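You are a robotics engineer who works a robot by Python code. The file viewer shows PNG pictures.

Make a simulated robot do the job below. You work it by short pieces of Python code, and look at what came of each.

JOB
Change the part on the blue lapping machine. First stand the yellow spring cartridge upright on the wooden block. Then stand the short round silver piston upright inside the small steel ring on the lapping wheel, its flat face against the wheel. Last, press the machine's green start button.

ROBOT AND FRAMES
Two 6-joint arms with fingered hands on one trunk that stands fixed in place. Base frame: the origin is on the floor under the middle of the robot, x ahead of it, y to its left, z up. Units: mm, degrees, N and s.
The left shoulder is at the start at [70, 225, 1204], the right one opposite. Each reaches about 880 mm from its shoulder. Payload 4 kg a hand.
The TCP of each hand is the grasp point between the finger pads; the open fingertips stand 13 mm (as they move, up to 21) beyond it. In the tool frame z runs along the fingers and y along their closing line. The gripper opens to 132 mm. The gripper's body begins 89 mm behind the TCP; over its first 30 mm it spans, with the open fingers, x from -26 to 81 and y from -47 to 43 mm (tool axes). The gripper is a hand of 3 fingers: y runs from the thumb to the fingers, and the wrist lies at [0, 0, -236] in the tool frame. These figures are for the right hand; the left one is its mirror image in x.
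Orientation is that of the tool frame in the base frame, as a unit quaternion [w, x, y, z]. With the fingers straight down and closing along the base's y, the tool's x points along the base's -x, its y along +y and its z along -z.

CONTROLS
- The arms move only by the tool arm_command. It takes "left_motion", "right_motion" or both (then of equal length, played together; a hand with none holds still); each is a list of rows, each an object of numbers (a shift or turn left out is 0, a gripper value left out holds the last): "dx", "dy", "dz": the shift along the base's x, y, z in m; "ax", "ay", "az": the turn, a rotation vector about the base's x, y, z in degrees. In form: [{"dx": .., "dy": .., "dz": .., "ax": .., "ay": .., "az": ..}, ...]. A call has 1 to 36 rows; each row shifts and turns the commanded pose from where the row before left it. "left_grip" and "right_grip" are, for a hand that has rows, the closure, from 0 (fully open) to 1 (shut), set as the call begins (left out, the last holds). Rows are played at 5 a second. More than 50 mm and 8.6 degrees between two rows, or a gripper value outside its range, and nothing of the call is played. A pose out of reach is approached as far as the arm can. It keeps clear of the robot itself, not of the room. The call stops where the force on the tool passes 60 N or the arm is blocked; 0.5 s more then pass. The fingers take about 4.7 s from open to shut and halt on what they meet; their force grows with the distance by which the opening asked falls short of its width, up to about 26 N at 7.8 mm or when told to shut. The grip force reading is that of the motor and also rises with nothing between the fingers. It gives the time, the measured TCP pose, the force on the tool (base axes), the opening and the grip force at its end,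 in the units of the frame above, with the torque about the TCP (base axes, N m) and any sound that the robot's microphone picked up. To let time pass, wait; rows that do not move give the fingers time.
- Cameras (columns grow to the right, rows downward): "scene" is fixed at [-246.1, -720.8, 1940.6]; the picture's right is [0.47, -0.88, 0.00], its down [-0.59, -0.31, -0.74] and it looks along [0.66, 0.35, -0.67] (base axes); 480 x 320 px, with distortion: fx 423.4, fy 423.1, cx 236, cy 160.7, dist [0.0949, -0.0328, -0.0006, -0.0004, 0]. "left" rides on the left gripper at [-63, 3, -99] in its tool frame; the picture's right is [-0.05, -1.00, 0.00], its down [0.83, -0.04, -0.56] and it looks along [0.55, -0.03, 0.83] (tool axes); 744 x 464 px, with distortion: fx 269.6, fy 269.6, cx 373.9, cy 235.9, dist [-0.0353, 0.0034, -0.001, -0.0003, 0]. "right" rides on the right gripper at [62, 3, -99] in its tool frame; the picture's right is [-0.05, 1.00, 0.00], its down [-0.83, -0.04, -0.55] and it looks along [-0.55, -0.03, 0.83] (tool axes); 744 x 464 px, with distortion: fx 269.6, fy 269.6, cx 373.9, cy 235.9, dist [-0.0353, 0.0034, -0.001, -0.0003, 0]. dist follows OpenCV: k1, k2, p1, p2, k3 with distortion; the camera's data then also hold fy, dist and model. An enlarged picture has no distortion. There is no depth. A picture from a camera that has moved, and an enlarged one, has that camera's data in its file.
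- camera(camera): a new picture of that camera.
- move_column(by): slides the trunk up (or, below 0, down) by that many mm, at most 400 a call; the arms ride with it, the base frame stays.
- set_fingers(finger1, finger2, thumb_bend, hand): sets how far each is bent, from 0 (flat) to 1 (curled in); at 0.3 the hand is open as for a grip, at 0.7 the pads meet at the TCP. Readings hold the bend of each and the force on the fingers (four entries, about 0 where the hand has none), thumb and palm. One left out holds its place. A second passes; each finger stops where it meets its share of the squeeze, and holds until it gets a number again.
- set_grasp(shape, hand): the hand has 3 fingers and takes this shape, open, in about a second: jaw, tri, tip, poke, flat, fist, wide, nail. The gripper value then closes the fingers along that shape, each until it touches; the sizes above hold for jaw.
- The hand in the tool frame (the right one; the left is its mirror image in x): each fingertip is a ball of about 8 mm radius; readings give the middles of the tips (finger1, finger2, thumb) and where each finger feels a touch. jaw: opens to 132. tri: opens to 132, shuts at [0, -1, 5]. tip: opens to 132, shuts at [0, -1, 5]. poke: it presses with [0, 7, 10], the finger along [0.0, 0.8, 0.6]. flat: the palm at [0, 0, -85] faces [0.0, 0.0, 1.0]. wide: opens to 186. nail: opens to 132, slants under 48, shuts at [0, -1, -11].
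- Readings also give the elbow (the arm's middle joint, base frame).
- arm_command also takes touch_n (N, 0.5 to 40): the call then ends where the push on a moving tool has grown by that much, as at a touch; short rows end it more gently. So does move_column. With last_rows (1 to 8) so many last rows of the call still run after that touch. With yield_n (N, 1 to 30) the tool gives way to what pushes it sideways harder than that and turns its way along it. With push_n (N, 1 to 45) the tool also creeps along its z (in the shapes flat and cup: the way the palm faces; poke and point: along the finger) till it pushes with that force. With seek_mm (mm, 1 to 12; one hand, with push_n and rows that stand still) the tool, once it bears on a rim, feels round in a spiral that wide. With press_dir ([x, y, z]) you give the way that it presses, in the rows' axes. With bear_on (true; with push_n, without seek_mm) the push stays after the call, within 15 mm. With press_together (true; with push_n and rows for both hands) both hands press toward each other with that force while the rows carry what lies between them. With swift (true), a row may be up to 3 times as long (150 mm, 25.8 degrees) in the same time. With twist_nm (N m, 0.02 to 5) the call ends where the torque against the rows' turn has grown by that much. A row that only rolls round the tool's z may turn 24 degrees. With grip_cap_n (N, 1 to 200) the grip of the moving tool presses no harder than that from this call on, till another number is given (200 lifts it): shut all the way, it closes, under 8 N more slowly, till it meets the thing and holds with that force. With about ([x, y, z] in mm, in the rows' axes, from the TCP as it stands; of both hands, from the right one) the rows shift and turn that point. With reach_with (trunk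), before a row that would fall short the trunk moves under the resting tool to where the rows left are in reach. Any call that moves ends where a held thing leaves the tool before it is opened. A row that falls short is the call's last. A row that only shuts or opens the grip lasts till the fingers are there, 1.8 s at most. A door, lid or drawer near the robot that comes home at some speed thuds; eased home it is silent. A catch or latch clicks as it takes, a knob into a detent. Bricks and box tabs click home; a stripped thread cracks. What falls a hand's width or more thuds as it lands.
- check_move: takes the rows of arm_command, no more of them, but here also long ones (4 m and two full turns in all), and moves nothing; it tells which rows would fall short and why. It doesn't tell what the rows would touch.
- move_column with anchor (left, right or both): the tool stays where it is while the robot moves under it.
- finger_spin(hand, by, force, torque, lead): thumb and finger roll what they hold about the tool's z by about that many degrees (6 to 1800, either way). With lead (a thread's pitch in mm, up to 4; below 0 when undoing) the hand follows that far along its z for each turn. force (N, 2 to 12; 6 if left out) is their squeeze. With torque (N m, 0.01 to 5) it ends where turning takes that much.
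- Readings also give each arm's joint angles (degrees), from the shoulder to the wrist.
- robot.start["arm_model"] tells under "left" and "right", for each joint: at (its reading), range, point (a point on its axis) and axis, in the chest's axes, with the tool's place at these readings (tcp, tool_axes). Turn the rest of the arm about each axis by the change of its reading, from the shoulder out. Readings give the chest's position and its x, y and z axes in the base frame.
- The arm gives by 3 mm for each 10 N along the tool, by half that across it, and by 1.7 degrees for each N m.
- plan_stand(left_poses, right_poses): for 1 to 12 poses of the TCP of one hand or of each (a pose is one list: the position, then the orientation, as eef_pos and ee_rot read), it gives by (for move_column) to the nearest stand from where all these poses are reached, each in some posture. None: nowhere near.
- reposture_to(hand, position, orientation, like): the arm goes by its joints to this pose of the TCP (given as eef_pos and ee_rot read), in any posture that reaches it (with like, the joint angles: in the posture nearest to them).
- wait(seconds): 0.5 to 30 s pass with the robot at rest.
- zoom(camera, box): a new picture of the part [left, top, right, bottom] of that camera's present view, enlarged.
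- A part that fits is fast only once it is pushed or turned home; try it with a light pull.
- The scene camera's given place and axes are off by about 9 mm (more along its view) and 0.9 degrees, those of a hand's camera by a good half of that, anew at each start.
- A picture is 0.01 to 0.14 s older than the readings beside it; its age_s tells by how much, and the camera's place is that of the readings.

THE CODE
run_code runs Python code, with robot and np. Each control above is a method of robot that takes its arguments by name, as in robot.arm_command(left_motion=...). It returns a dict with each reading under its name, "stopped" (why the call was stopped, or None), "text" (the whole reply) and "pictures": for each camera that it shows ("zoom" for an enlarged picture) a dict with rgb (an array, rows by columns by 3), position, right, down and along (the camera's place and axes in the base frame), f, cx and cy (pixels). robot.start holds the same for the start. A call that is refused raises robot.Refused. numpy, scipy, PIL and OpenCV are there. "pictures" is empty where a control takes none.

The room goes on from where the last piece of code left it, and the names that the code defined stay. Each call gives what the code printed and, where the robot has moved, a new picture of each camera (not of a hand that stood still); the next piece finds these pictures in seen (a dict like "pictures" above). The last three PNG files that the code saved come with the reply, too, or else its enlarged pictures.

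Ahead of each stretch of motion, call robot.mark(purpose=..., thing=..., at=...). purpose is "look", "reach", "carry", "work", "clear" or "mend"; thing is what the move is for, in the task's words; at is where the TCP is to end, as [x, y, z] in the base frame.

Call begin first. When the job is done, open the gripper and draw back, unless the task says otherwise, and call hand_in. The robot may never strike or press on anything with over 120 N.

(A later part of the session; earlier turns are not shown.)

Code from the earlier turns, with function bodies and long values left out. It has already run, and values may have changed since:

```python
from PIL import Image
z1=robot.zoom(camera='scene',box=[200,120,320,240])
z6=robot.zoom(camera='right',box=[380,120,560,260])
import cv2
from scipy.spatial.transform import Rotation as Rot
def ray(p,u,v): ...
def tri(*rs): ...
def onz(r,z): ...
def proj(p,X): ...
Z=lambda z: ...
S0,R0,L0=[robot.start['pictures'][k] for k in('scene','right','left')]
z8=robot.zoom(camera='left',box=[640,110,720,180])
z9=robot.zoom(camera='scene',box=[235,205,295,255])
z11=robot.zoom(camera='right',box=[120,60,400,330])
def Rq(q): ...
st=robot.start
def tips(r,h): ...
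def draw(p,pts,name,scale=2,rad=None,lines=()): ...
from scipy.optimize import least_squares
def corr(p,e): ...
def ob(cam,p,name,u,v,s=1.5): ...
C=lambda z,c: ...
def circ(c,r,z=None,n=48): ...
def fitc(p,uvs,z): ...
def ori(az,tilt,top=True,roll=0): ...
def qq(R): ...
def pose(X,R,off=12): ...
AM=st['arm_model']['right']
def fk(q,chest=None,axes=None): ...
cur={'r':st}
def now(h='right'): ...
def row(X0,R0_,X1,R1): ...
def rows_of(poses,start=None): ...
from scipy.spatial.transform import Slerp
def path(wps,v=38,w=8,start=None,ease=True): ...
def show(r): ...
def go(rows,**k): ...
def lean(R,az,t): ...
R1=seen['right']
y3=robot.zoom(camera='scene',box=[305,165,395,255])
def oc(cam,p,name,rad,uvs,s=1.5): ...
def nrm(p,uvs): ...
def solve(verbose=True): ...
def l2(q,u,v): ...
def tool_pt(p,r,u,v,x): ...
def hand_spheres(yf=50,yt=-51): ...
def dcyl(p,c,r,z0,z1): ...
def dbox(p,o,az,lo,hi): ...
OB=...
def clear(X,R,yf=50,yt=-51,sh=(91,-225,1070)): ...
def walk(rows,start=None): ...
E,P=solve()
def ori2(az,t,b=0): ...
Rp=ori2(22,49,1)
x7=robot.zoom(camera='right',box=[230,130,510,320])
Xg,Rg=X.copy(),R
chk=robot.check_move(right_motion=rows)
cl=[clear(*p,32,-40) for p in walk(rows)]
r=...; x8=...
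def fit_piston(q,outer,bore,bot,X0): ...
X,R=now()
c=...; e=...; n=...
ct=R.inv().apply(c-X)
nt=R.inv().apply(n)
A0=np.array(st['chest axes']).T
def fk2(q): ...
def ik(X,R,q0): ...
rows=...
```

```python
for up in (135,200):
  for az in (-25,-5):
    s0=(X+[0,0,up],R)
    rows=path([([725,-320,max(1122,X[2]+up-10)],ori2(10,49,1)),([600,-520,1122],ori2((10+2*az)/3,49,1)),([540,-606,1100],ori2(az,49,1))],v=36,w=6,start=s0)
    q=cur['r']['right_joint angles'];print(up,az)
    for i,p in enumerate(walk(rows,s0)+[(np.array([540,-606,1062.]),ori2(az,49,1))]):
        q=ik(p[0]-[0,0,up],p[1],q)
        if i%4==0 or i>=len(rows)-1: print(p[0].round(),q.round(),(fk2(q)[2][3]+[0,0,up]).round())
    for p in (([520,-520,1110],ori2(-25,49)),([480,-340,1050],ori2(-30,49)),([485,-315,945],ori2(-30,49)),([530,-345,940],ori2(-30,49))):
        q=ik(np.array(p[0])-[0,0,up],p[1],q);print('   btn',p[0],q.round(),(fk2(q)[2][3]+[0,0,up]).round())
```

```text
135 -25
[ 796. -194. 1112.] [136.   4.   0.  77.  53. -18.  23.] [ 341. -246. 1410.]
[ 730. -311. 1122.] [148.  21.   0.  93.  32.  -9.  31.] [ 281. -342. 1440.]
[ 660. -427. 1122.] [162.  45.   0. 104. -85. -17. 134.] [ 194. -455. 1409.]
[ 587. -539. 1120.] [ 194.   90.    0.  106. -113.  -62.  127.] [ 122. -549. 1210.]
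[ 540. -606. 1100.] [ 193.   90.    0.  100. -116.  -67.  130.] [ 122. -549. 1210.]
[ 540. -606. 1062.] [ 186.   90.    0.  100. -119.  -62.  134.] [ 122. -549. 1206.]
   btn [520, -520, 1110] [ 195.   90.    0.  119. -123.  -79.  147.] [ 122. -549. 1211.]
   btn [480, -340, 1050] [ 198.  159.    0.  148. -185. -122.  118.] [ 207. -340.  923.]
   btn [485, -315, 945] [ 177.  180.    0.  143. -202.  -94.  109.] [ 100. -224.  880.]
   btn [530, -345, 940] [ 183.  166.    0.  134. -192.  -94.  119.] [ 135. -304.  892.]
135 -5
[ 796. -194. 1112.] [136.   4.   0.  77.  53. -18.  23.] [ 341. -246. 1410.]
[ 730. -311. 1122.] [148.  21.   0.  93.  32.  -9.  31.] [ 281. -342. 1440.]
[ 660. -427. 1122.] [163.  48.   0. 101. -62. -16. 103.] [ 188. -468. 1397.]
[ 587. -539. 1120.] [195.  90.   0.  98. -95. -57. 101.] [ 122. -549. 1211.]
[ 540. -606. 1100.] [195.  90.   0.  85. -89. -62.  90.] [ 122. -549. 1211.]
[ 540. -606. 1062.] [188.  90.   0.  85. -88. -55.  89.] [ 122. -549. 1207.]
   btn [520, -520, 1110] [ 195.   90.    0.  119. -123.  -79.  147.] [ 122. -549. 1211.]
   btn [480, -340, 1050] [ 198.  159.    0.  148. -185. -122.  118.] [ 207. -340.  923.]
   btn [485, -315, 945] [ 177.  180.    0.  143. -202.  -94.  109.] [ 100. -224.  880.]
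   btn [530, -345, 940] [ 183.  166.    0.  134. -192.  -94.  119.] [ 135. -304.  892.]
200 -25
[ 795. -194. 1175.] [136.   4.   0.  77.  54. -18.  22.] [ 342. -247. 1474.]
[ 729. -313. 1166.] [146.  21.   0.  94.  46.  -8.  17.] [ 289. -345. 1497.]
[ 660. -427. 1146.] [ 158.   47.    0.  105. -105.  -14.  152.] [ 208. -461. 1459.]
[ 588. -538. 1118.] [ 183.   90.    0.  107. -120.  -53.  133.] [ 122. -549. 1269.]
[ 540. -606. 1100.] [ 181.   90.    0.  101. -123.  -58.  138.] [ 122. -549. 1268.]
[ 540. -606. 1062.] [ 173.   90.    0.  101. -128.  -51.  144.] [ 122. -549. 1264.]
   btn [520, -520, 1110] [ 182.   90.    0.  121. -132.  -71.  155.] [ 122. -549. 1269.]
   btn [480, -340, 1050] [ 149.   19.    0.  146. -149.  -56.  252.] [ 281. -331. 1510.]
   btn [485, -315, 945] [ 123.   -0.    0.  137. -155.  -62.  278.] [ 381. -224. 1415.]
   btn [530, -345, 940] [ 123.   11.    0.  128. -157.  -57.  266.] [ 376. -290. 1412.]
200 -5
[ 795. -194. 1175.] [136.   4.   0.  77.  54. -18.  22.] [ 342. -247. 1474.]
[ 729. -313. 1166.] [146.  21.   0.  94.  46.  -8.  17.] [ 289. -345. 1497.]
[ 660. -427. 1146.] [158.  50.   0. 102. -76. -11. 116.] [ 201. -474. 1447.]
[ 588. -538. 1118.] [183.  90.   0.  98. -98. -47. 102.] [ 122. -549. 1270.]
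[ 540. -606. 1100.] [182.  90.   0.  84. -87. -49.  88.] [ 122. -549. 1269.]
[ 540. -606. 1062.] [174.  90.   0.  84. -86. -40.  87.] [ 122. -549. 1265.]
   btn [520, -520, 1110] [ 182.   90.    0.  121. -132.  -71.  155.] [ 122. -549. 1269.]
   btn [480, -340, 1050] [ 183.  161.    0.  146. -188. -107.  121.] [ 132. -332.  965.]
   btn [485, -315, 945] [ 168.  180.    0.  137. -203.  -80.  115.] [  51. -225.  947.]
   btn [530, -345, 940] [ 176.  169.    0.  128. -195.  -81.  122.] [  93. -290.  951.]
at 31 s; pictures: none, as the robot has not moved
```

```python
LO=np.array([a for a,b in AM['range']]);HI=np.array([b for a,b in AM['range']]);idx=[0,1,3,4,5,6]
def ikerr(X,R,q): a,b,_=fk2(q);return np.linalg.norm(a-X)+np.degrees((b*R.inv()).magnitude())
def marg(q): return np.minimum(q-LO,HI-q)[idx].min()
for up in (0,135,230):
    for az in (-50,-60,-70,-80,-90,-105,-120,40,60,80):
        Rr=ori2(az,49,1);s=''
        for z in (1100,1062):
            Xr=np.array([540,-610,z-up]);q=ik(Xr,Rr,[155,35,0,90,-80,-40,150] if az<0 else [160,60,0,60,-30,-60,20])
            s+=' %s err %.0f m %.0f'%(q.round().astype(int).tolist(),ikerr(Xr,Rr,q),marg(q))
        print(up,az,s)
```

```text
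0 -50  [187, 58, 0, 101, -102, -67, 159] err 0 m -17 [187, 66, 0, 104, -110, -70, 162] err 0 m -17
0 -60  [179, 49, 0, 98, -98, -67, 171] err 0 m -9 [178, 54, 0, 102, -105, -67, 175] err 0 m -8
0 -70  [172, 41, 0, 94, -93, -68, 179] err 0 m -7 [170, 45, 0, 98, -98, -68, 185] err 0 m -13
0 -80  [165, 35, 0, 89, -86, -72, 185] err 0 m -13 [163, 38, 0, 92, -91, -70, 191] err 0 m -19
0 -90  [159, 31, 0, 81, -80, -76, 189] err 0 m -17 [157, 33, 0, 85, -83, -74, 195] err 0 m -23
0 -105  [148, 26, 0, 67, -72, -85, 193] err 0 m -21 [147, 28, 0, 71, -73, -82, 198] err 0 m -26
0 -120  [136, 24, 0, 47, -64, -96, 194] err 0 m -22 [135, 25, 0, 53, -65, -93, 199] err 0 m -27
0 40  [159, 60, 0, 42, -6, -87, 11] err 0 m 11 [162, 64, 0, 48, -10, -82, 11] err 0 m 8
0 60  [128, 54, 0, 11, 20, -113, -6] err 24 m 2 [123, 55, 0, 11, 23, -112, -9] err 17 m 3
0 80  [126, 52, 0, 11, 19, -121, -20] err 64 m -6 [121, 53, 0, 11, 20, -120, -23] err 57 m -5
135 -50  [190, 90, 0, 109, -133, -80, 161] err 4 m -20 [184, 90, 0, 109, -136, -76, 165] err 6 m -14
135 -60  [171, 64, 0, 107, -120, -68, 185] err 0 m -13 [166, 66, 0, 108, -125, -67, 190] err 0 m -18
135 -70  [162, 51, 0, 103, -110, -66, 197] err 0 m -25 [157, 52, 0, 104, -114, -64, 202] err 0 m -30
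135 -80  [155, 42, 0, 98, -100, -67, 204] err 0 m -32 [150, 43, 0, 98, -104, -64, 209] err 0 m -37
135 -90  [149, 36, 0, 91, -90, -69, 207] err 0 m -35 [144, 36, 0, 91, -93, -66, 212] err 0 m -40
135 -105  [140, 30, 0, 77, -77, -75, 209] err 0 m -37 [136, 30, 0, 78, -77, -72, 213] err 0 m -41
135 -120  [129, 27, 0, 60, -65, -85, 209] err 0 m -37 [126, 27, 0, 61, -65, -82, 212] err 0 m -40
135 40  [162, 73, 0, 56, -16, -73, 7] err 0 m 8 [158, 75, 0, 57, -14, -69, 3] err 0 m 12
135 60  [109, 56, 0, 11, 31, -108, -17] err 6 m 7 [103, 57, 0, 11, 35, -106, -20] err 4 m 9
135 80  [108, 54, 0, 11, 26, -115, -31] err 45 m -0 [103, 54, 0, 11, 29, -113, -33] err 43 m 2
230 -50  [174, 90, 0, 109, -141, -70, 172] err 5 m -4 [164, 86, 0, 109, -144, -63, 181] err 0 m -9
230 -60  [156, 65, 0, 108, -130, -62, 199] err 0 m -27 [148, 61, 0, 106, -134, -57, 207] err 0 m -35
230 -70  [148, 51, 0, 104, -120, -60, 211] err 0 m -39 [141, 50, 0, 102, -122, -57, 218] err 0 m -46
230 -80  [142, 42, 0, 98, -108, -60, 217] err 0 m -45 [136, 41, 0, 97, -110, -57, 222] err 0 m -50
230 -90  [137, 36, 0, 91, -95, -62, 218] err 0 m -46 [131, 35, 0, 90, -96, -59, 223] err 0 m -51
230 -105  [129, 30, 0, 78, -78, -68, 218] err 0 m -46 [123, 30, 0, 76, -78, -65, 221] err 0 m -49
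230 -120  [119, 27, 0, 61, -64, -77, 216] err 0 m -44 [114, 26, 0, 59, -63, -75, 217] err 0 m -45
230 40  [145, 74, 0, 57, -3, -65, -6] err 0 m 25 [134, 71, 0, 55, 9, -64, -14] err 0 m 36
230 60  [94, 56, 0, 11, 42, -103, -24] err 5 m 9 [88, 56, 0, 11, 46, -100, -27] err 8 m 9
230 80  [95, 54, 0, 11, 34, -110, -37] err 43 m 5 [90, 54, 0, 11, 37, -107, -39] err 45 m 8
at 31 s; pictures: none, as the robot has not moved
```

```python
noz=tri(ray(C(y3,'scene'),354,67),ray(corr(R1,E['right']),640,113),ray(C(z11,'right'),396,407));print('nozzle',noz)
bot=tri(ray(corr(S0,E['scene']),404,130),ray(corr(R0,E['right']),267,394));print('bottle top',bot)
print('bend',tri(ray(corr(S0,E['scene']),389,160),ray(corr(R0,E['right']),256,333)))
OB['noz']=lambda p:np.minimum(dcyl(p,noz[0][:2],25,1030,1220),dcyl(p,bot[0][:2],40,1000,1220))
OB['wheel']=lambda p:dcyl(p,P['wc'][:2],205,1000,1052)
print(' final headings')
for az in (25,30,35,40,45):
    Rr=ori2(az,49,1);s=''
    for z in (1110,1062):
        Xr=np.array([536,-610,z]);q=ik(Xr,Rr,[160,60,0,60,-30,-60,20]);s+=' %s err %.0f m %.0f L %d'%(q.round().astype(int).tolist(),ikerr(Xr,Rr,q),marg(q),clear(Xr,Rr)['reach'])
    print(az,s)
def level(az):
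    R0_=ori2(az,49,1);n=R0_.apply((nt+Rg.inv().apply([0,0,1]))/2);n/=np.linalg.norm(n)
    return Rot.from_rotvec(np.cross(n,[0,0,1]))*R0_
Rr=level(38)
dirn=np.array([np.cos(np.radians(38+72)),np.sin(np.radians(38+72)),0])
Pc=P['ring']*[1,1,0]+8.5*dirn+[0,0,1032.1+36.4];Xr=Pc-Rr.apply(ct);print('target TCP',Xr)
rows=path([([785,-220,1060],level(20)),([735,-340,1112],level(24)),([640,-500,1116],level(32)),(Xr+[0,0,35],Rr)],v=36,w=6)
q=cur['r']['right_joint angles']
for p in walk(rows)+[(Xr,Rr)]:
    q=ik(*p,q);c=clear(*p,32,-40);print(p[0].round(),q.round().astype(int).tolist(),round(ikerr(*p,q)),{k:c[k] for k in('ext','cart','noz','wheel','reach')})
print(robot.check_move(right_motion=rows+[dict(dz=-.04)])['text'])
```

```text
nozzle (array([ 744.5, -673.7, 1069.5]), [1.6, 0.4, 1.9])
bottle top (array([ 884.8, -678.1, 1173.4]), [0.1, 0.1])
bend (array([ 748.7, -671.2, 1151.3]), [3.9, 3.9])
 final headings
25  [187, 70, 0, 63, -36, -73, 39] err 0 m -17 L 577 [200, 84, 0, 69, -56, -75, 45] err 0 m -30 L 562
30  [178, 66, 0, 57, -25, -76, 29] err 0 m -8 L 591 [185, 75, 0, 63, -37, -73, 32] err 0 m -15 L 577
35  [170, 63, 0, 50, -15, -81, 20] err 0 m 0 L 606 [174, 69, 0, 57, -24, -76, 21] err 0 m -4 L 592
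40  [160, 60, 0, 41, -6, -88, 12] err 0 m 10 L 621 [164, 65, 0, 50, -12, -82, 12] err 0 m 6 L 607
45  [148, 56, 0, 29, 5, -97, 5] err 0 m 18 L 635 [153, 61, 0, 41, -2, -89, 4] err 0 m 17 L 622
target TCP [ 536.32090469 -609.6958807  1060.50215461]
[ 801. -185.  995.] [136, 3, 0, 74, 48, -21, 29] 0 {'ext': 59, 'cart': 37, 'noz': 373, 'wheel': 211, 'reach': 547}
[ 794. -199. 1030.] [140, 5, 0, 74, 40, -24, 35] 0 {'ext': 75, 'cart': 57, 'noz': 360, 'wheel': 212, 'reach': 549}
[ 786. -217. 1057.] [143, 7, 0, 73, 35, -27, 39] 0 {'ext': 94, 'cart': 77, 'noz': 343, 'wheel': 209, 'reach': 549}
[ 777. -240. 1076.] [145, 11, 0, 73, 31, -30, 39] 0 {'ext': 119, 'cart': 96, 'noz': 321, 'wheel': 195, 'reach': 550}
[ 764. -271. 1093.] [148, 15, 0, 73, 26, -34, 39] 0 {'ext': 152, 'cart': 109, 'noz': 295, 'wheel': 168, 'reach': 551}
[ 751. -305. 1106.] [150, 20, 0, 72, 22, -37, 38] 0 {'ext': 188, 'cart': 112, 'noz': 267, 'wheel': 140, 'reach': 553}
[ 736. -338. 1112.] [152, 25, 0, 72, 18, -40, 37] 0 {'ext': 225, 'cart': 118, 'noz': 236, 'wheel': 114, 'reach': 554}
[ 720. -369. 1113.] [153, 29, 0, 71, 14, -43, 35] 0 {'ext': 260, 'cart': 126, 'noz': 207, 'wheel': 91, 'reach': 556}
[ 703. -401. 1114.] [155, 34, 0, 70, 10, -47, 33] 0 {'ext': 297, 'cart': 142, 'noz': 179, 'wheel': 69, 'reach': 560}
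[ 685. -433. 1115.] [156, 39, 0, 68, 7, -51, 31] 0 {'ext': 335, 'cart': 163, 'noz': 154, 'wheel': 52, 'reach': 565}
[ 666. -463. 1116.] [158, 43, 0, 65, 3, -56, 29] 0 {'ext': 372, 'cart': 187, 'noz': 134, 'wheel': 42, 'reach': 572}
[ 645. -493. 1116.] [159, 47, 0, 62, 1, -61, 27] 0 {'ext': 409, 'cart': 214, 'noz': 119, 'wheel': 42, 'reach': 579}
[ 624. -521. 1115.] [160, 51, 0, 59, -2, -66, 24] 0 {'ext': 444, 'cart': 242, 'noz': 114, 'wheel': 42, 'reach': 587}
[ 601. -547. 1112.] [162, 54, 0, 56, -5, -71, 22] 0 {'ext': 480, 'cart': 269, 'noz': 115, 'wheel': 38, 'reach': 593}
[ 576. -573. 1106.] [163, 58, 0, 53, -8, -76, 19] 0 {'ext': 516, 'cart': 298, 'noz': 124, 'wheel': 32, 'reach': 600}
[ 550. -598. 1099.] [165, 61, 0, 50, -10, -81, 17] 0 {'ext': 552, 'cart': 327, 'noz': 140, 'wheel': 26, 'reach': 607}
[ 536. -610. 1096.] [165, 63, 0, 47, -11, -83, 15] 0 {'ext': 570, 'cart': 342, 'noz': 151, 'wheel': 22, 'reach': 611}
[ 536. -610. 1061.] [168, 67, 0, 52, -16, -79, 15] 0 {'ext': 570, 'cart': 334, 'noz': 151, 'wheel': -13, 'reach': 602}
every row is in reach
right fingertips at the last pose, as now bent (base frame): [[565.0, -626.0, 1061.0], [552.0, -636.0, 1042.0], [514.0, -575.0, 1054.0]]
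at 31 s; pictures: scene
```

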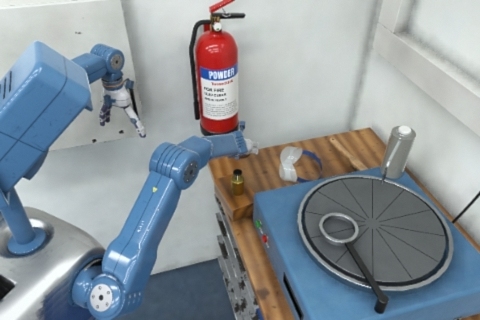

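```python
AZ=40.5;Rr=level(AZ)
dirn=np.array([np.cos(np.radians(AZ+72)),np.sin(np.radians(AZ+72)),0])
Pc=P['ring']*[1,1,0]+8.5*dirn+[0,0,1032.1+36.4];Xr=Pc-Rr.apply(ct);print('target TCP',Xr)
rows=path([([785,-220,1060],level(20)),([735,-340,1112],level(25)),([640,-500,1116],level(33.5)),(Xr+[0,0,33],Rr)],v=34,w=6)
chk=robot.check_move(right_motion=rows+[dict(dz=-.04)])['text'];print(chk)
if 'every row' in chk:
    robot.mark(purpose='carry',thing='short round silver piston',at=[float(v) for v in Xr.round(1)])
    r=go(rows)
    w1=robot.zoom(camera='right',box=[230,130,510,320])
    w2=robot.zoom(camera='scene',box=[300,185,380,260])
```

```text
target TCP [ 536.21782283 -609.88348718 1060.50215461]
every row is in reach
right fingertips at the last pose, as now bent (base frame): [[566.0, -625.0, 1059.0], [554.0, -635.0, 1040.0], [512.0, -576.0, 1052.0]]
stopped None
time_s: 35.7
right_eef_pos: [535.8, -608.3, 1093.0]
right_ee_rot: [-0.156, 0.854, 0.31, 0.386]
right_force: [-0.3, 0.2, -8.1]
right_torque: [-0.07, 0.0, 0.02]
right_opening: 53.7
right_grip_force: 25.9
right_shape: jaw
right_bend: [0.56, 0.56, 0.51]
right_finger forces: [12.3, 12.6, 0.1, 0.0, 24.5, 0.0]
right_fingertips: [[11.4, 31.5, 5.3], [-11.6, 31.3, 5.8], [0.1, -39.2, 3.4]]
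right_touch: [[11.0, 26.3, 4.1], [-11.3, 26.2, 6.7], [1.0, -35.8, 5.3]]
right_joint angles: [159.5, 60.6, 0.0, 42.7, -5.7, -87.1, 11.0]
right_elbow: [152.8, -504.2, 1206.0]
right joints allow a turn about the tool's z of: [160.0, -180.0]
trunk travel left (down, up): [-603.0, 237.0]
chest position: [20.4, -1.2, 1069.3]
chest axes: [[0.9998, 0.0001, -0.02], [0.0, 1.0, 0.0009], [0.02, -0.0009, 0.9998]]
at 36 s; pictures: scene, right, 119_zoom.png, 120_zoom.png
```

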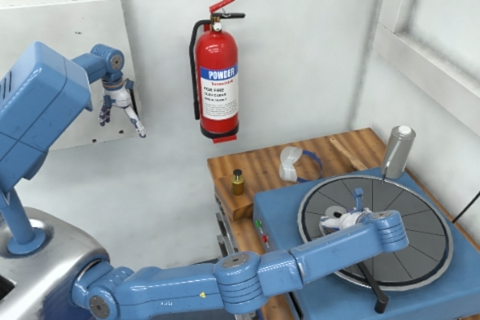

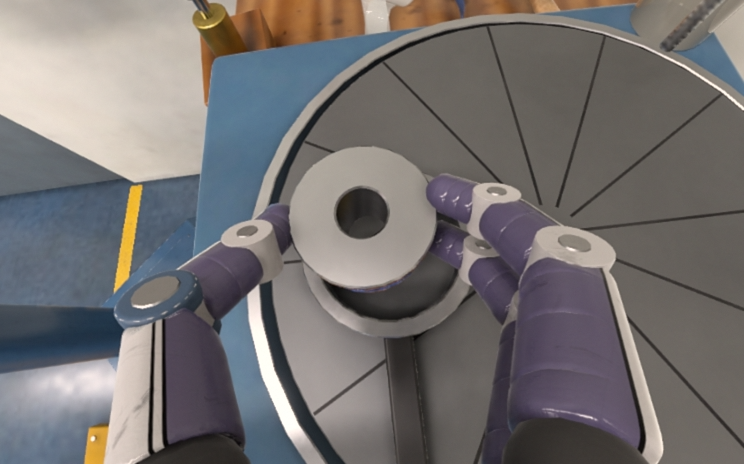

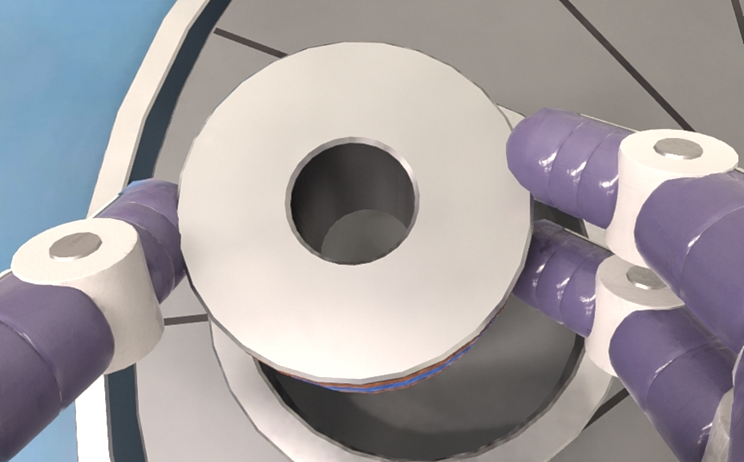

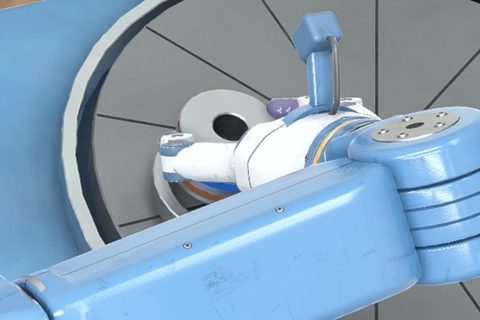

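```python
w3=robot.zoom(camera='right',box=[240,140,540,350])
q=C(w3,'right');X,R=now()
c,n,e=fit_piston(C(w1,'right'),[(178,215),(360,41),(533,205),(350,387),(235,345),(490,325),(235,90),(470,78)],[(291,205),(414,203),(352,143),(352,263)],[(371,209),(335,222),(322,248),(402,221)],X+[0,0,5])
print(c.round(1),np.degrees(n[:2]).round(1),e,'offset',(c-P['ring'])[:2].round(1),np.linalg.norm((c-P['ring'])[:2]))
draw(q,[],'a.png',scale=1.5,lines=[circ(P['ring'],P['ri']),circ(P['ring'],P['ro']),circ(c,31.4,P['ring'][2])])
print([tool_pt(seen['right'],cur['r'],*uv,x) for uv,x in (((496,191),22),((573,242),23),((247,231),11),((152,291),15))])
Image.fromarray(Z(w3)['rgb'].astype(np.uint8)).save('b.png')
```

```text
[ 535.  -602.9 1101.3] [ 0.2 -0. ] 0.5052845823673966 offset [-5.6  9.3] 10.803893584236581
[array([ 22.,  42., -17.]), array([ 23.,  49., -49.]), array([ 11., -46., -20.]), array([ 15., -55., -54.])]
at 36 s; pictures: a.png, b.png
```

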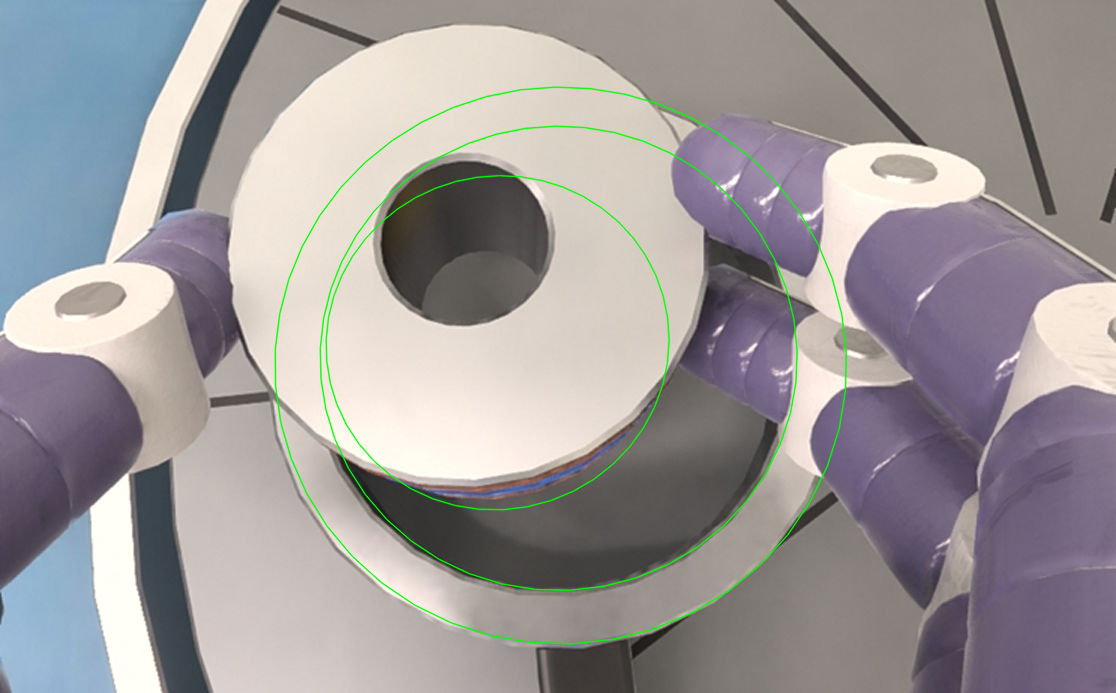

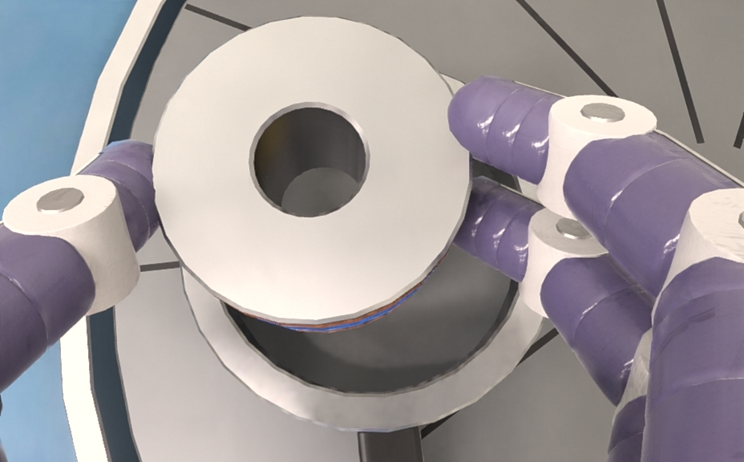

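```python
ro=[(182,275),(193,315),(222,362),(270,403),(330,427),(385,432),(455,413),(505,375),(540,322),(452,77)]
ri=[(232,318),(270,362),(330,390),(385,395),(450,373),(497,332),(519,285)]
def ring_in(q,ro,ri):
    A=np.array([onz(ray(q,*uv),P['ring'][2])[:2] for uv in ro]);B=np.array([onz(ray(q,*uv),P['ring'][2])[:2] for uv in ri])
    s=least_squares(lambda c:np.r_[np.linalg.norm(A-c,axis=1)-51.6,np.linalg.norm(B-c,axis=1)-43.1],P['ring'][:2]);return s.x,np.abs(s.fun).max()
rc,e=ring_in(q,ro,ri);print(rc,e)
d=rc+8.3*dirn[:2]-c[:2];print('shift',d)
rows=[dict(dx=d[0]/2000,dy=d[1]/2000,dz=-.004)]*2+[dict(dz=-.004)]*5+[dict(dz=-.0015)]*7
r=go(rows,touch_n=8)
w4=robot.zoom(camera='right',box=[240,120,540,330])
w5=robot.zoom(camera='scene',box=[305,195,375,255])
```

```text
[ 539.58347717 -611.66275282] 0.710695374633012
shift [ 1.40282872 -1.10381837]
stopped stopped in row 12 (right hand): the force on the tool changed by as much as was asked; the commanded pose now lies on the row's line, as far along as the tool got
time_s: 38.5
right_eef_pos: [539.1, -608.6, 1064.1]
right_ee_rot: [-0.158, 0.853, 0.312, 0.388]
right_force: [0.9, 0.1, -5.0]
right_torque: [-0.12, -0.04, 0.0]
right_opening: 53.6
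right_grip_force: 26.5
right_shape: jaw
right_bend: [0.56, 0.56, 0.51]
right_finger forces: [12.9, 14.5, 0.0, 0.1, 26.0, 0.1]
right_fingertips: [[11.4, 31.5, 5.3], [-11.9, 31.1, 4.8], [0.3, -40.9, 4.3]]
right_touch: [[12.0, 26.7, 5.6], [-11.2, 26.4, 6.0], [0.9, -34.6, 4.9]]
right_joint angles: [159.2, 63.0, 0.0, 45.5, -7.0, -84.2, 9.3]
right_elbow: [148.4, -512.7, 1196.4]
right joints allow a turn about the tool's z of: [160.0, -180.0]
trunk travel left (down, up): [-603.0, 237.0]
chest position: [19.9, -0.7, 1069.2]
chest axes: [[0.9998, 0.0, -0.0195], [0.0, 1.0, 0.0005], [0.0195, -0.0005, 0.9998]]
stopped in row 12 (right hand): the force on the tool changed by as much as was asked; the commanded pose now lies on the row's line, as far along as the tool got
at 39 s; pictures: scene, right, 124_zoom.png, 125_zoom.png
```

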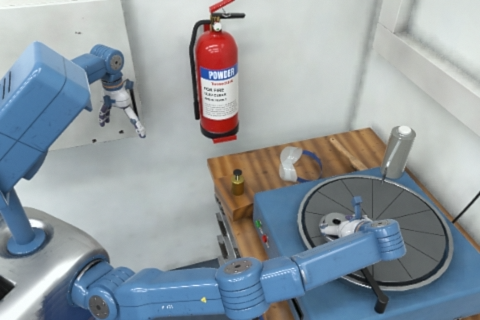

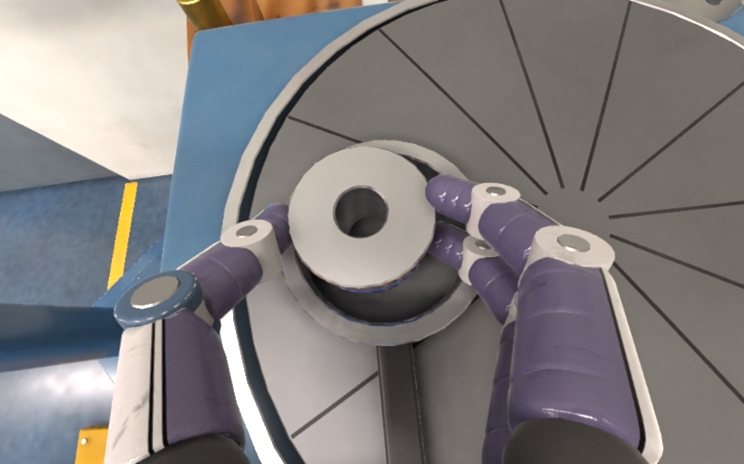

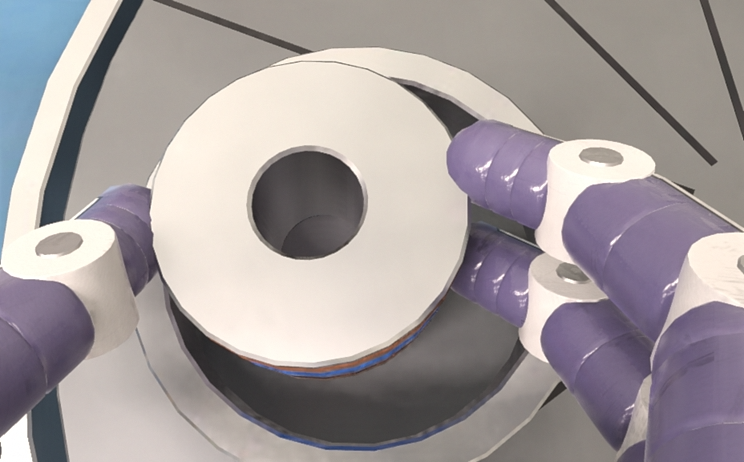

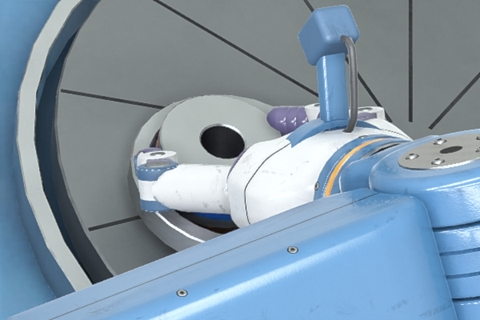

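```python
w6=robot.zoom(camera='right',box=[230,130,510,320])
q=C(w4,'right');X,R=now()
c,n,e=fit_piston(q,[(150,210),(320,61),(468,205),(310,368),(200,330),(430,315),(205,100),(420,102)],[(252,205),(363,203),(307,151),(307,259)],[(318,214),(292,225),(281,248),(352,227)],X+[0,0,5])
rc,e2=ring_in(q,[(335,47),(450,70),(520,115),(137,335),(165,400),(215,452),(520,430),(555,385)],[(410,83),(470,110),(163,290),(200,375),(270,432),(360,450),(450,422),(510,370)])
print(c.round(1),np.degrees(n[:2]).round(1),e,rc,e2,c[:2]-rc,np.linalg.norm(c[:2]-rc))
print([t.round(1) for t in tips(cur['r'],'right')],[np.linalg.norm(t[:2]-rc).round(1) for t in tips(cur['r'],'right')])
for z in (1050,1052,1054): print(z,fitc(q,[(335,47),(450,70),(520,115),(137,335),(165,400),(215,452),(520,430),(555,385)],z))
ims=[Z(z)['rgb'][120:290,265:440] for z in (x7,w1,w6)]
Image.fromarray(cv2.resize(np.hstack(ims).astype(np.uint8),None,fx=2.2,fy=2.2,interpolation=cv2.INTER_CUBIC)).save('a.png')
```

```text
[ 537.6 -603.7 1071.8] [1.5 0.7] 0.650065362557962 [ 539.80028233 -611.51364803] 1.3483988743384998 [-2.18834     7.80320152] 8.104244935758361
[array([ 568.5, -625. , 1068.5]), array([ 556.2, -634.5, 1051.1]), array([ 514.9, -575.4, 1062.7])] [np.float64(31.7), np.float64(28.2), np.float64(43.9)]
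1050 (array([ 539.7, -611.6,   51.8]), np.float64(1.0))
1052 (array([ 539.3, -612. ,   50.9]), np.float64(1.0))
1054 (array([ 538.9, -612.5,   50.1]), np.float64(0.9))
at 39 s; pictures: a.png
```

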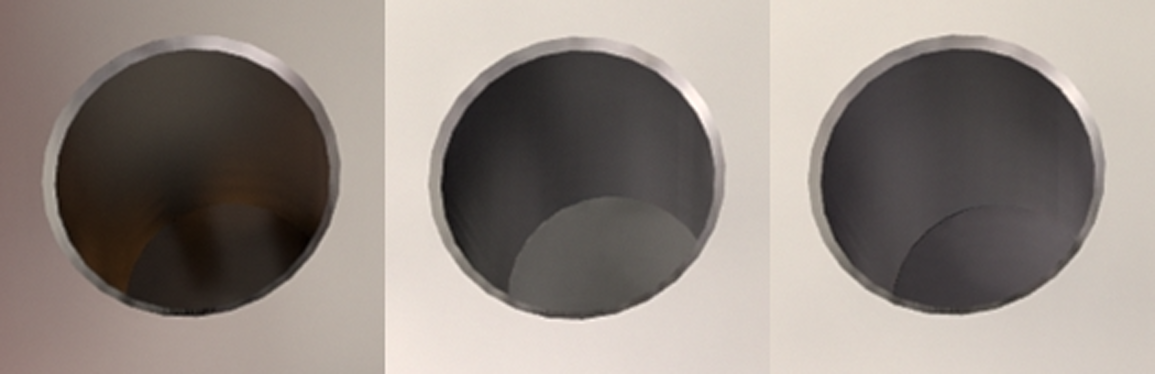

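```python
nB=np.array([1,-1,0])/np.sqrt(2);BT=P['green'].copy();print(BT,(P['green']-P['red']))
print('machine top corner',tri(ray(C(z1,'scene'),227,197),ray(C(z6,'right'),302,281),ray(corr(seen['right'],E['right']),197,33)))
print('collar',tri(ray(C(z9,'scene'),207,119),ray(C(z8,'left'),348,163),ray(C(z6,'right'),208,158)))
def sph(X,R,yf,yt):
    S=hand_spheres(yf,yt);return np.array(X)+R.apply(S[:,:3]),S[:,3]
OB['mach']=lambda p:dbox(p,[595,-329],-45,[0,-520,860],[520,8,1008])
cands=[]
Xl,Rl=now()
for up in (70,135):
  for al in (-45,-65,-85,-105):
    for t in (20,30,40):
        for psi in (5,25,65,85):
            Rb_=lean(ori(psi,0),al,t)
            tp=np.array([[12,74,5],[-12,74,5]]);al_=Rb_.apply(tp)@nB;k=int(np.argmax(al_));lead=abs(al_[0]-al_[1])
            Xb=BT-3*nB-Rb_.apply(tp[k])
            p,rad=sph(Xb,Rb_,74,-75);m=np.ones(len(p),bool);m[15*k:15*k+5]=False
            cm=(OB['mach'](p)-rad)[m].min();cb=min((OB[o](p)-rad).min() for o in('block','cart'))
            cr=(np.linalg.norm(p-P['red'],axis=1)-rad).min()-11
            q=ik(Xb-[0,0,up],Rb_,[150,15,0,115,-60,-40,90])
            fd=Rb_.apply([0,.26,.966])@nB
            if ikerr(Xb-[0,0,up],Rb_,q)<1 and marg(q)>8 and q[5]<-18 and lead>7 and cm>12:
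                print(up,al,t,psi,'finger',k+1,'lead %.0f mach %.0f block %.0f red %.0f ang %.0f rot %.0f'%(lead,cm,cb,cr,np.degrees(np.arccos(fd)),np.degrees((Rb_*Rl.inv()).magnitude())),q.round().astype(int).tolist())
```

```text
[ 528.34516446 -374.00293726  942.81678037] [42.78984689 42.60226342 -0.18394413]
machine top corner (array([ 593.5, -334.3,  996.8]), [0.5, 1.9, 1.6])
collar (array([ 536. , -382. ,  942.6]), [1.4, 0.5, 0.9])
70 -45 20 5 finger 1 lead 14 mach 19 block 60 red 26 ang 59 rot 57 [153, 6, 0, 122, -53, -23, 130]
70 -45 20 25 finger 1 lead 8 mach 18 block 91 red 20 ang 56 rot 52 [155, 10, 0, 127, -66, -24, 120]
70 -45 20 65 finger 2 lead 8 mach 18 block 72 red 41 ang 56 rot 61 [158, 20, 0, 131, -78, -30, 86]
70 -45 20 85 finger 2 lead 14 mach 19 block 75 red 39 ang 59 rot 73 [161, 33, 0, 132, -86, -40, 65]
70 -45 30 25 finger 1 lead 7 mach 17 block 85 red 20 ang 46 rot 55 [152, 2, 0, 132, -99, -22, 159]
70 -45 30 65 finger 2 lead 7 mach 17 block 72 red 41 ang 46 rot 66 [154, 12, 0, 136, -107, -30, 119]
70 -65 20 5 finger 1 lead 15 mach 19 block 55 red 26 ang 60 rot 63 [150, 1, 0, 117, -41, -29, 120]
70 -65 20 25 finger 1 lead 8 mach 18 block 79 red 20 ang 57 rot 58 [153, 4, 0, 122, -50, -29, 107]
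70 -65 20 65 finger 2 lead 7 mach 17 block 72 red 41 ang 57 rot 66 [156, 12, 0, 126, -62, -32, 74]
70 -65 20 85 finger 2 lead 14 mach 19 block 75 red 41 ang 60 rot 77 [159, 21, 0, 128, -71, -38, 56]
70 -65 30 5 finger 1 lead 14 mach 21 block 51 red 26 ang 52 rot 66 [147, -8, 0, 120, -56, -26, 142]
70 -65 30 25 finger 1 lead 8 mach 18 block 71 red 20 ang 48 rot 63 [149, -6, 0, 125, -65, -25, 129]
70 -65 30 85 finger 2 lead 13 mach 21 block 75 red 41 ang 50 rot 84 [155, 10, 0, 132, -84, -35, 77]
70 -65 40 85 finger 2 lead 11 mach 21 block 73 red 41 ang 41 rot 92 [150, -2, 0, 134, -96, -35, 98]
70 -85 20 5 finger 1 lead 15 mach 17 block 42 red 26 ang 64 rot 68 [147, -1, 0, 111, -32, -38, 112]
70 -85 20 25 finger 1 lead 9 mach 18 block 68 red 20 ang 61 rot 63 [150, 1, 0, 117, -38, -36, 96]
70 -85 20 65 finger 2 lead 7 mach 17 block 71 red 41 ang 61 rot 70 [153, 7, 0, 121, -47, -38, 61]
70 -85 20 85 finger 2 lead 14 mach 18 block 75 red 41 ang 63 rot 80 [156, 15, 0, 123, -55, -42, 44]
70 -85 30 5 finger 1 lead 15 mach 19 block 37 red 26 ang 57 rot 74 [143, -9, 0, 111, -39, -38, 124]
70 -85 30 25 finger 1 lead 9 mach 19 block 59 red 21 ang 54 rot 71 [146, -8, 0, 117, -43, -36, 107]
70 -85 30 85 finger 2 lead 13 mach 20 block 73 red 41 ang 56 rot 88 [153, 3, 0, 124, -58, -40, 53]
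70 -85 40 85 finger 2 lead 11 mach 21 block 71 red 41 ang 48 rot 97 [148, -7, 0, 124, -61, -40, 63]
70 -105 20 5 finger 1 lead 16 mach 16 block 32 red 27 ang 69 rot 73 [144, -1, 0, 105, -26, -47, 105]
70 -105 20 25 finger 1 lead 9 mach 17 block 57 red 21 ang 66 rot 68 [148, 2, 0, 110, -30, -45, 87]
70 -105 20 65 finger 2 lead 7 mach 17 block 70 red 41 ang 66 rot 73 [151, 7, 0, 115, -36, -46, 50]
70 -105 20 85 finger 2 lead 15 mach 16 block 75 red 41 ang 69 rot 82 [154, 13, 0, 116, -44, -49, 33]
70 -105 30 5 finger 1 lead 16 mach 17 block 22 red 28 ang 65 rot 80 [140, -7, 0, 102, -30, -51, 112]
70 -105 30 25 finger 1 lead 9 mach 18 block 48 red 23 ang 62 rot 76 [143, -6, 0, 108, -32, -49, 93]
70 -105 30 85 finger 2 lead 14 mach 17 block 72 red 41 ang 64 rot 90 [150, 3, 0, 115, -43, -51, 36]
70 -105 40 5 finger 1 lead 16 mach 18 block 14 red 28 ang 61 rot 88 [134, -12, 0, 99, -35, -56, 118]
70 -105 40 25 finger 1 lead 10 mach 19 block 32 red 25 ang 58 rot 85 [138, -12, 0, 105, -36, -54, 99]
70 -105 40 85 finger 2 lead 13 mach 19 block 68 red 41 ang 59 rot 99 [146, -6, 0, 113, -42, -54, 40]
135 -45 20 25 finger 1 lead 8 mach 18 block 91 red 20 ang 56 rot 52 [144, 10, 0, 126, -90, -20, 145]
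135 -45 20 65 finger 2 lead 8 mach 18 block 72 red 41 ang 56 rot 61 [146, 20, 0, 130, -100, -26, 108]
135 -45 20 85 finger 2 lead 14 mach 19 block 75 red 39 ang 59 rot 73 [149, 31, 0, 131, -103, -35, 82]
135 -45 30 65 finger 2 lead 7 mach 17 block 72 red 41 ang 46 rot 66 [141, 11, 0, 133, -126, -32, 140]
135 -45 30 85 finger 2 lead 13 mach 22 block 74 red 39 ang 49 rot 78 [143, 24, 0, 135, -126, -39, 110]
135 -65 20 5 finger 1 lead 15 mach 19 block 55 red 26 ang 60 rot 63 [140, 1, 0, 116, -55, -23, 136]
135 -65 20 25 finger 1 lead 8 mach 18 block 79 red 20 ang 57 rot 58 [142, 4, 0, 121, -66, -23, 125]
135 -65 20 65 finger 2 lead 7 mach 17 block 72 red 41 ang 57 rot 66 [144, 11, 0, 126, -79, -26, 92]
135 -65 20 85 finger 2 lead 14 mach 19 block 75 red 41 ang 60 rot 77 [147, 21, 0, 127, -86, -33, 72]
135 -65 30 5 finger 1 lead 14 mach 21 block 51 red 26 ang 52 rot 66 [136, -8, 0, 118, -75, -24, 162]
135 -65 30 25 finger 1 lead 8 mach 18 block 71 red 20 ang 48 rot 63 [138, -6, 0, 123, -85, -24, 152]
135 -65 30 85 finger 2 lead 13 mach 21 block 75 red 41 ang 50 rot 84 [142, 10, 0, 130, -101, -33, 96]
135 -65 40 85 finger 2 lead 11 mach 21 block 73 red 41 ang 41 rot 92 [136, -1, 0, 131, -109, -37, 114]
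135 -85 20 5 finger 1 lead 15 mach 17 block 42 red 26 ang 64 rot 68 [138, -1, 0, 110, -40, -31, 121]
135 -85 20 25 finger 1 lead 9 mach 18 block 68 red 20 ang 61 rot 63 [140, 1, 0, 116, -47, -29, 107]
135 -85 20 65 finger 2 lead 7 mach 17 block 71 red 41 ang 61 rot 70 [143, 7, 0, 120, -57, -31, 73]
135 -85 20 85 finger 2 lead 14 mach 18 block 75 red 41 ang 63 rot 80 [146, 15, 0, 122, -66, -35, 56]
135 -85 30 5 finger 1 lead 15 mach 19 block 37 red 26 ang 57 rot 74 [133, -9, 0, 109, -49, -33, 135]
135 -85 30 25 finger 1 lead 9 mach 19 block 59 red 21 ang 54 rot 71 [136, -7, 0, 115, -54, -31, 120]
135 -85 30 85 finger 2 lead 13 mach 20 block 73 red 41 ang 56 rot 88 [142, 3, 0, 123, -70, -35, 68]
135 -85 40 5 finger 1 lead 15 mach 21 block 34 red 26 ang 51 rot 80 [128, -14, 0, 107, -56, -38, 147]
135 -85 40 25 finger 1 lead 10 mach 19 block 42 red 22 ang 47 rot 78 [131, -14, 0, 113, -60, -36, 131]
135 -85 40 85 finger 2 lead 11 mach 21 block 71 red 41 ang 48 rot 97 [137, -7, 0, 122, -72, -37, 77]
135 -105 20 5 finger 1 lead 16 mach 16 block 32 red 27 ang 69 rot 73 [135, -1, 0, 104, -30, -40, 111]
135 -105 20 25 finger 1 lead 9 mach 17 block 57 red 21 ang 66 rot 68 [138, 2, 0, 110, -35, -38, 94]
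135 -105 20 65 finger 2 lead 7 mach 17 block 70 red 41 ang 66 rot 73 [142, 7, 0, 114, -42, -38, 58]
135 -105 20 85 finger 2 lead 15 mach 16 block 75 red 41 ang 69 rot 82 [144, 13, 0, 116, -50, -41, 40]
135 -105 30 5 finger 1 lead 16 mach 17 block 22 red 28 ang 65 rot 80 [130, -7, 0, 101, -35, -45, 118]
135 -105 30 25 finger 1 lead 9 mach 18 block 48 red 23 ang 62 rot 76 [134, -6, 0, 107, -37, -43, 100]
135 -105 30 85 finger 2 lead 14 mach 17 block 72 red 41 ang 64 rot 90 [140, 3, 0, 114, -48, -44, 45]
135 -105 40 5 finger 1 lead 16 mach 18 block 14 red 28 ang 61 rot 88 [125, -11, 0, 96, -39, -52, 125]
135 -105 40 25 finger 1 lead 10 mach 19 block 32 red 25 ang 58 rot 85 [128, -11, 0, 103, -40, -49, 107]
135 -105 40 85 finger 2 lead 13 mach 19 block 68 red 41 ang 59 rot 99 [136, -6, 0, 111, -47, -49, 49]
at 39 s; pictures: none, as the robot has not moved
```

```python
r=go([dict(dz=-.0012)])
if r['stopped'] is None:
    X,R=now()
    robot.mark(purpose='clear',thing='short round silver piston',at=[float(X[0]),float(X[1]),float(X[2]+110)])
    r=robot.set_fingers(finger1=0.51,finger2=0.515,thumb_bend=0.42,hand='right');cur['r']=r;show(r)
    w7=robot.zoom(camera='right',box=[240,120,540,330])
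```

```text
stopped None
time_s: 39.0
right_eef_pos: [539.0, -608.4, 1063.9]
right_ee_rot: [-0.156, 0.854, 0.312, 0.386]
right_force: [2.0, -0.8, -1.6]
right_torque: [-0.21, -0.11, -0.02]
right_opening: 53.6
right_grip_force: 26.1
right_shape: jaw
right_bend: [0.56, 0.56, 0.51]
right_finger forces: [13.2, 15.0, 0.0, 0.1, 25.7, 0.0]
right_fingertips: [[11.4, 31.5, 5.3], [-11.9, 31.1, 4.8], [0.3, -40.9, 4.3]]
right_touch: [[10.9, 25.7, 5.3], [-11.1, 25.8, 5.7], [1.1, -34.7, 5.2]]
right_joint angles: [159.6, 63.2, 0.0, 45.8, -7.3, -84.0, 9.4]
right_elbow: [149.1, -511.1, 1194.1]
right joints allow a turn about the tool's z of: [160.0, -180.0]
trunk travel left (down, up): [-603.0, 237.0]
chest position: [20.0, -0.8, 1069.3]
chest axes: [[0.9998, 0.0, -0.0196], [0.0, 1.0, 0.0005], [0.0196, -0.0005, 0.9998]]
stopped None
time_s: 41.0
right_eef_pos: [537.3, -608.5, 1065.2]
right_ee_rot: [-0.158, 0.853, 0.313, 0.388]
right_force: [-2.7, 4.1, 3.9]
right_mean force: [-0.58, 1.08, 1.61]
right_torque: [-0.11, -0.03, 0.01]
right_opening: 80.8
right_grip_force: 2.4
right_shape: fingers
right_bend: [0.51, 0.51, 0.44]
right_finger forces: [0.1, 5.7, 0.1, 0.1, 0.0, 0.0]
right_fingertips: [[11.9, 39.1, 5.2], [-11.6, 39.9, 3.8], [-0.3, -55.4, 4.5]]
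right_touch: [-, [-17.2, 48.8, 0.7], -]
right_joint angles: [158.8, 63.0, 0.0, 45.3, -6.5, -84.2, 9.0]
right_elbow: [150.9, -511.7, 1195.4]
trunk travel left (down, up): [-603.0, 237.0]
chest position: [19.7, 0.8, 1069.5]
chest axes: [[0.9998, 0.0, -0.0183], [-0.0001, 1.0, -0.0012], [0.0183, 0.0012, 0.9998]]
at 41 s; pictures: scene, right, 130_zoom.png
```

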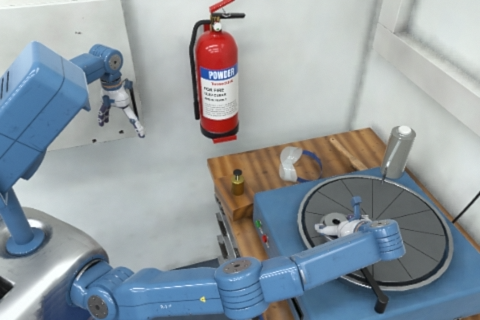

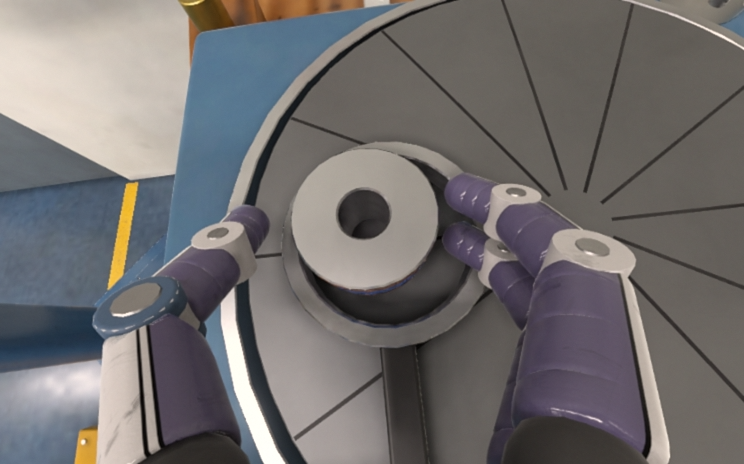

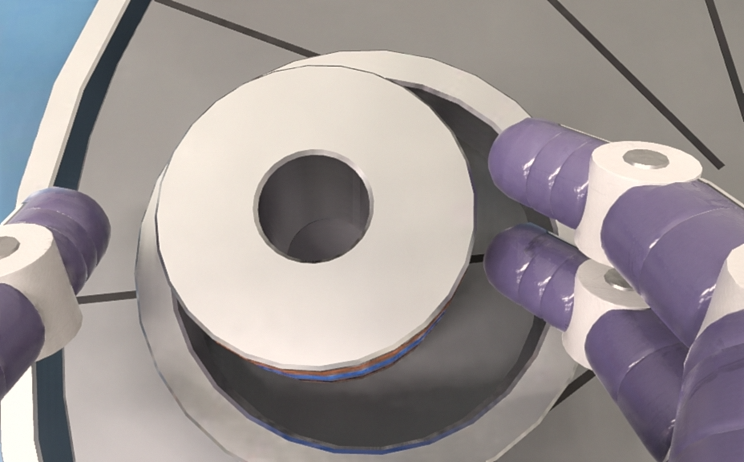

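```python
Rbt=lean(ori(85,0),-72,32);tp2=np.array([-12,74,5]);Xbt=BT-Rbt.apply(tp2)
def btn_rows(s0):
    Xs,Rs=s0;g=Slerp([0,1],Rot.concatenate([Rs,Rbt]))
    return path([([515,-490,min(Xs[2]-25,1130)],g(.38)),([465,-385,1075],g(.78)),(Xbt-50*nB+[0,0,60],g(.97)),(Xbt-35*nB,Rbt)],v=36,w=7,start=s0)
X,R=now();best=None
for up in (80,110,135):
    s0=(X+[0,0,up],R);q=cur['r']['right_joint angles'];M=[];cl=[]
    for p in walk(btn_rows(s0),s0):
        q=ik(p[0]-[0,0,up],p[1],q);M.append((marg(q),-q[5],-ikerr(p[0]-[0,0,up],p[1],q),90-q[1]))
        pp_,rad=sph(*p,74,-75);cl.append([(OB[o](pp_)-rad).min() for o in('mach','wheel','block','cart')])
    M=np.min(M,0);print(up,M.round(1),np.min(cl,0).round(),q.round())
    if best is None and M[0]>6 and M[1]>18 and M[2]>-1: best=up
print(best)
r=robot.move_column(by=best or 135);cur['r']=r;show(r);print(r['left_eef_pos'],r['left_force'])
```

```text
80 [-13.3  26.7  -0.   25.3] [ 42.  56.  72. 131.] [153.  -5.   0. 134. -74. -28.  77.]
110 [-13.7  25.4  -0.   23.5] [ 42.  60.  72. 131.] [147.  -5.   0. 134. -83. -27.  88.]
135 [-14.8  24.   -0.   19.9] [ 42.  58.  72. 131.] [142.  -4.   0. 133. -91. -27.  97.]
None
stopped None
time_s: 43.2
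right_eef_pos: [539.0, -609.1, 1196.8]
right_ee_rot: [-0.159, 0.853, 0.311, 0.388]
right_force: [0.3, 0.2, -0.8]
right_torque: [0.02, -0.01, 0.01]
right_opening: 80.8
right_grip_force: 0.0
right_shape: fingers
right_bend: [0.51, 0.51, 0.44]
right_finger forces: [0.0, 0.0, 0.1, 0.0, 0.1, 0.0]
right_fingertips: [[11.9, 39.1, 5.2], [-11.5, 38.7, 4.7], [-0.3, -55.4, 4.5]]
right_joint angles: [159.6, 63.5, 0.0, 46.0, -7.5, -84.0, 9.4]
right_elbow: [147.4, -514.1, 1329.2]
trunk travel left (down, up): [-738.0, 102.0]
chest position: [22.9, -0.2, 1203.6]
chest axes: [[0.9998, 0.0, -0.0194], [0.0, 1.0, 0.0002], [0.0194, -0.0002, 0.9998]]
[532.7, 110.6, 1272.2] [0.1, 0.3, 0.1]
at 43 s; pictures: scene, right, left
```

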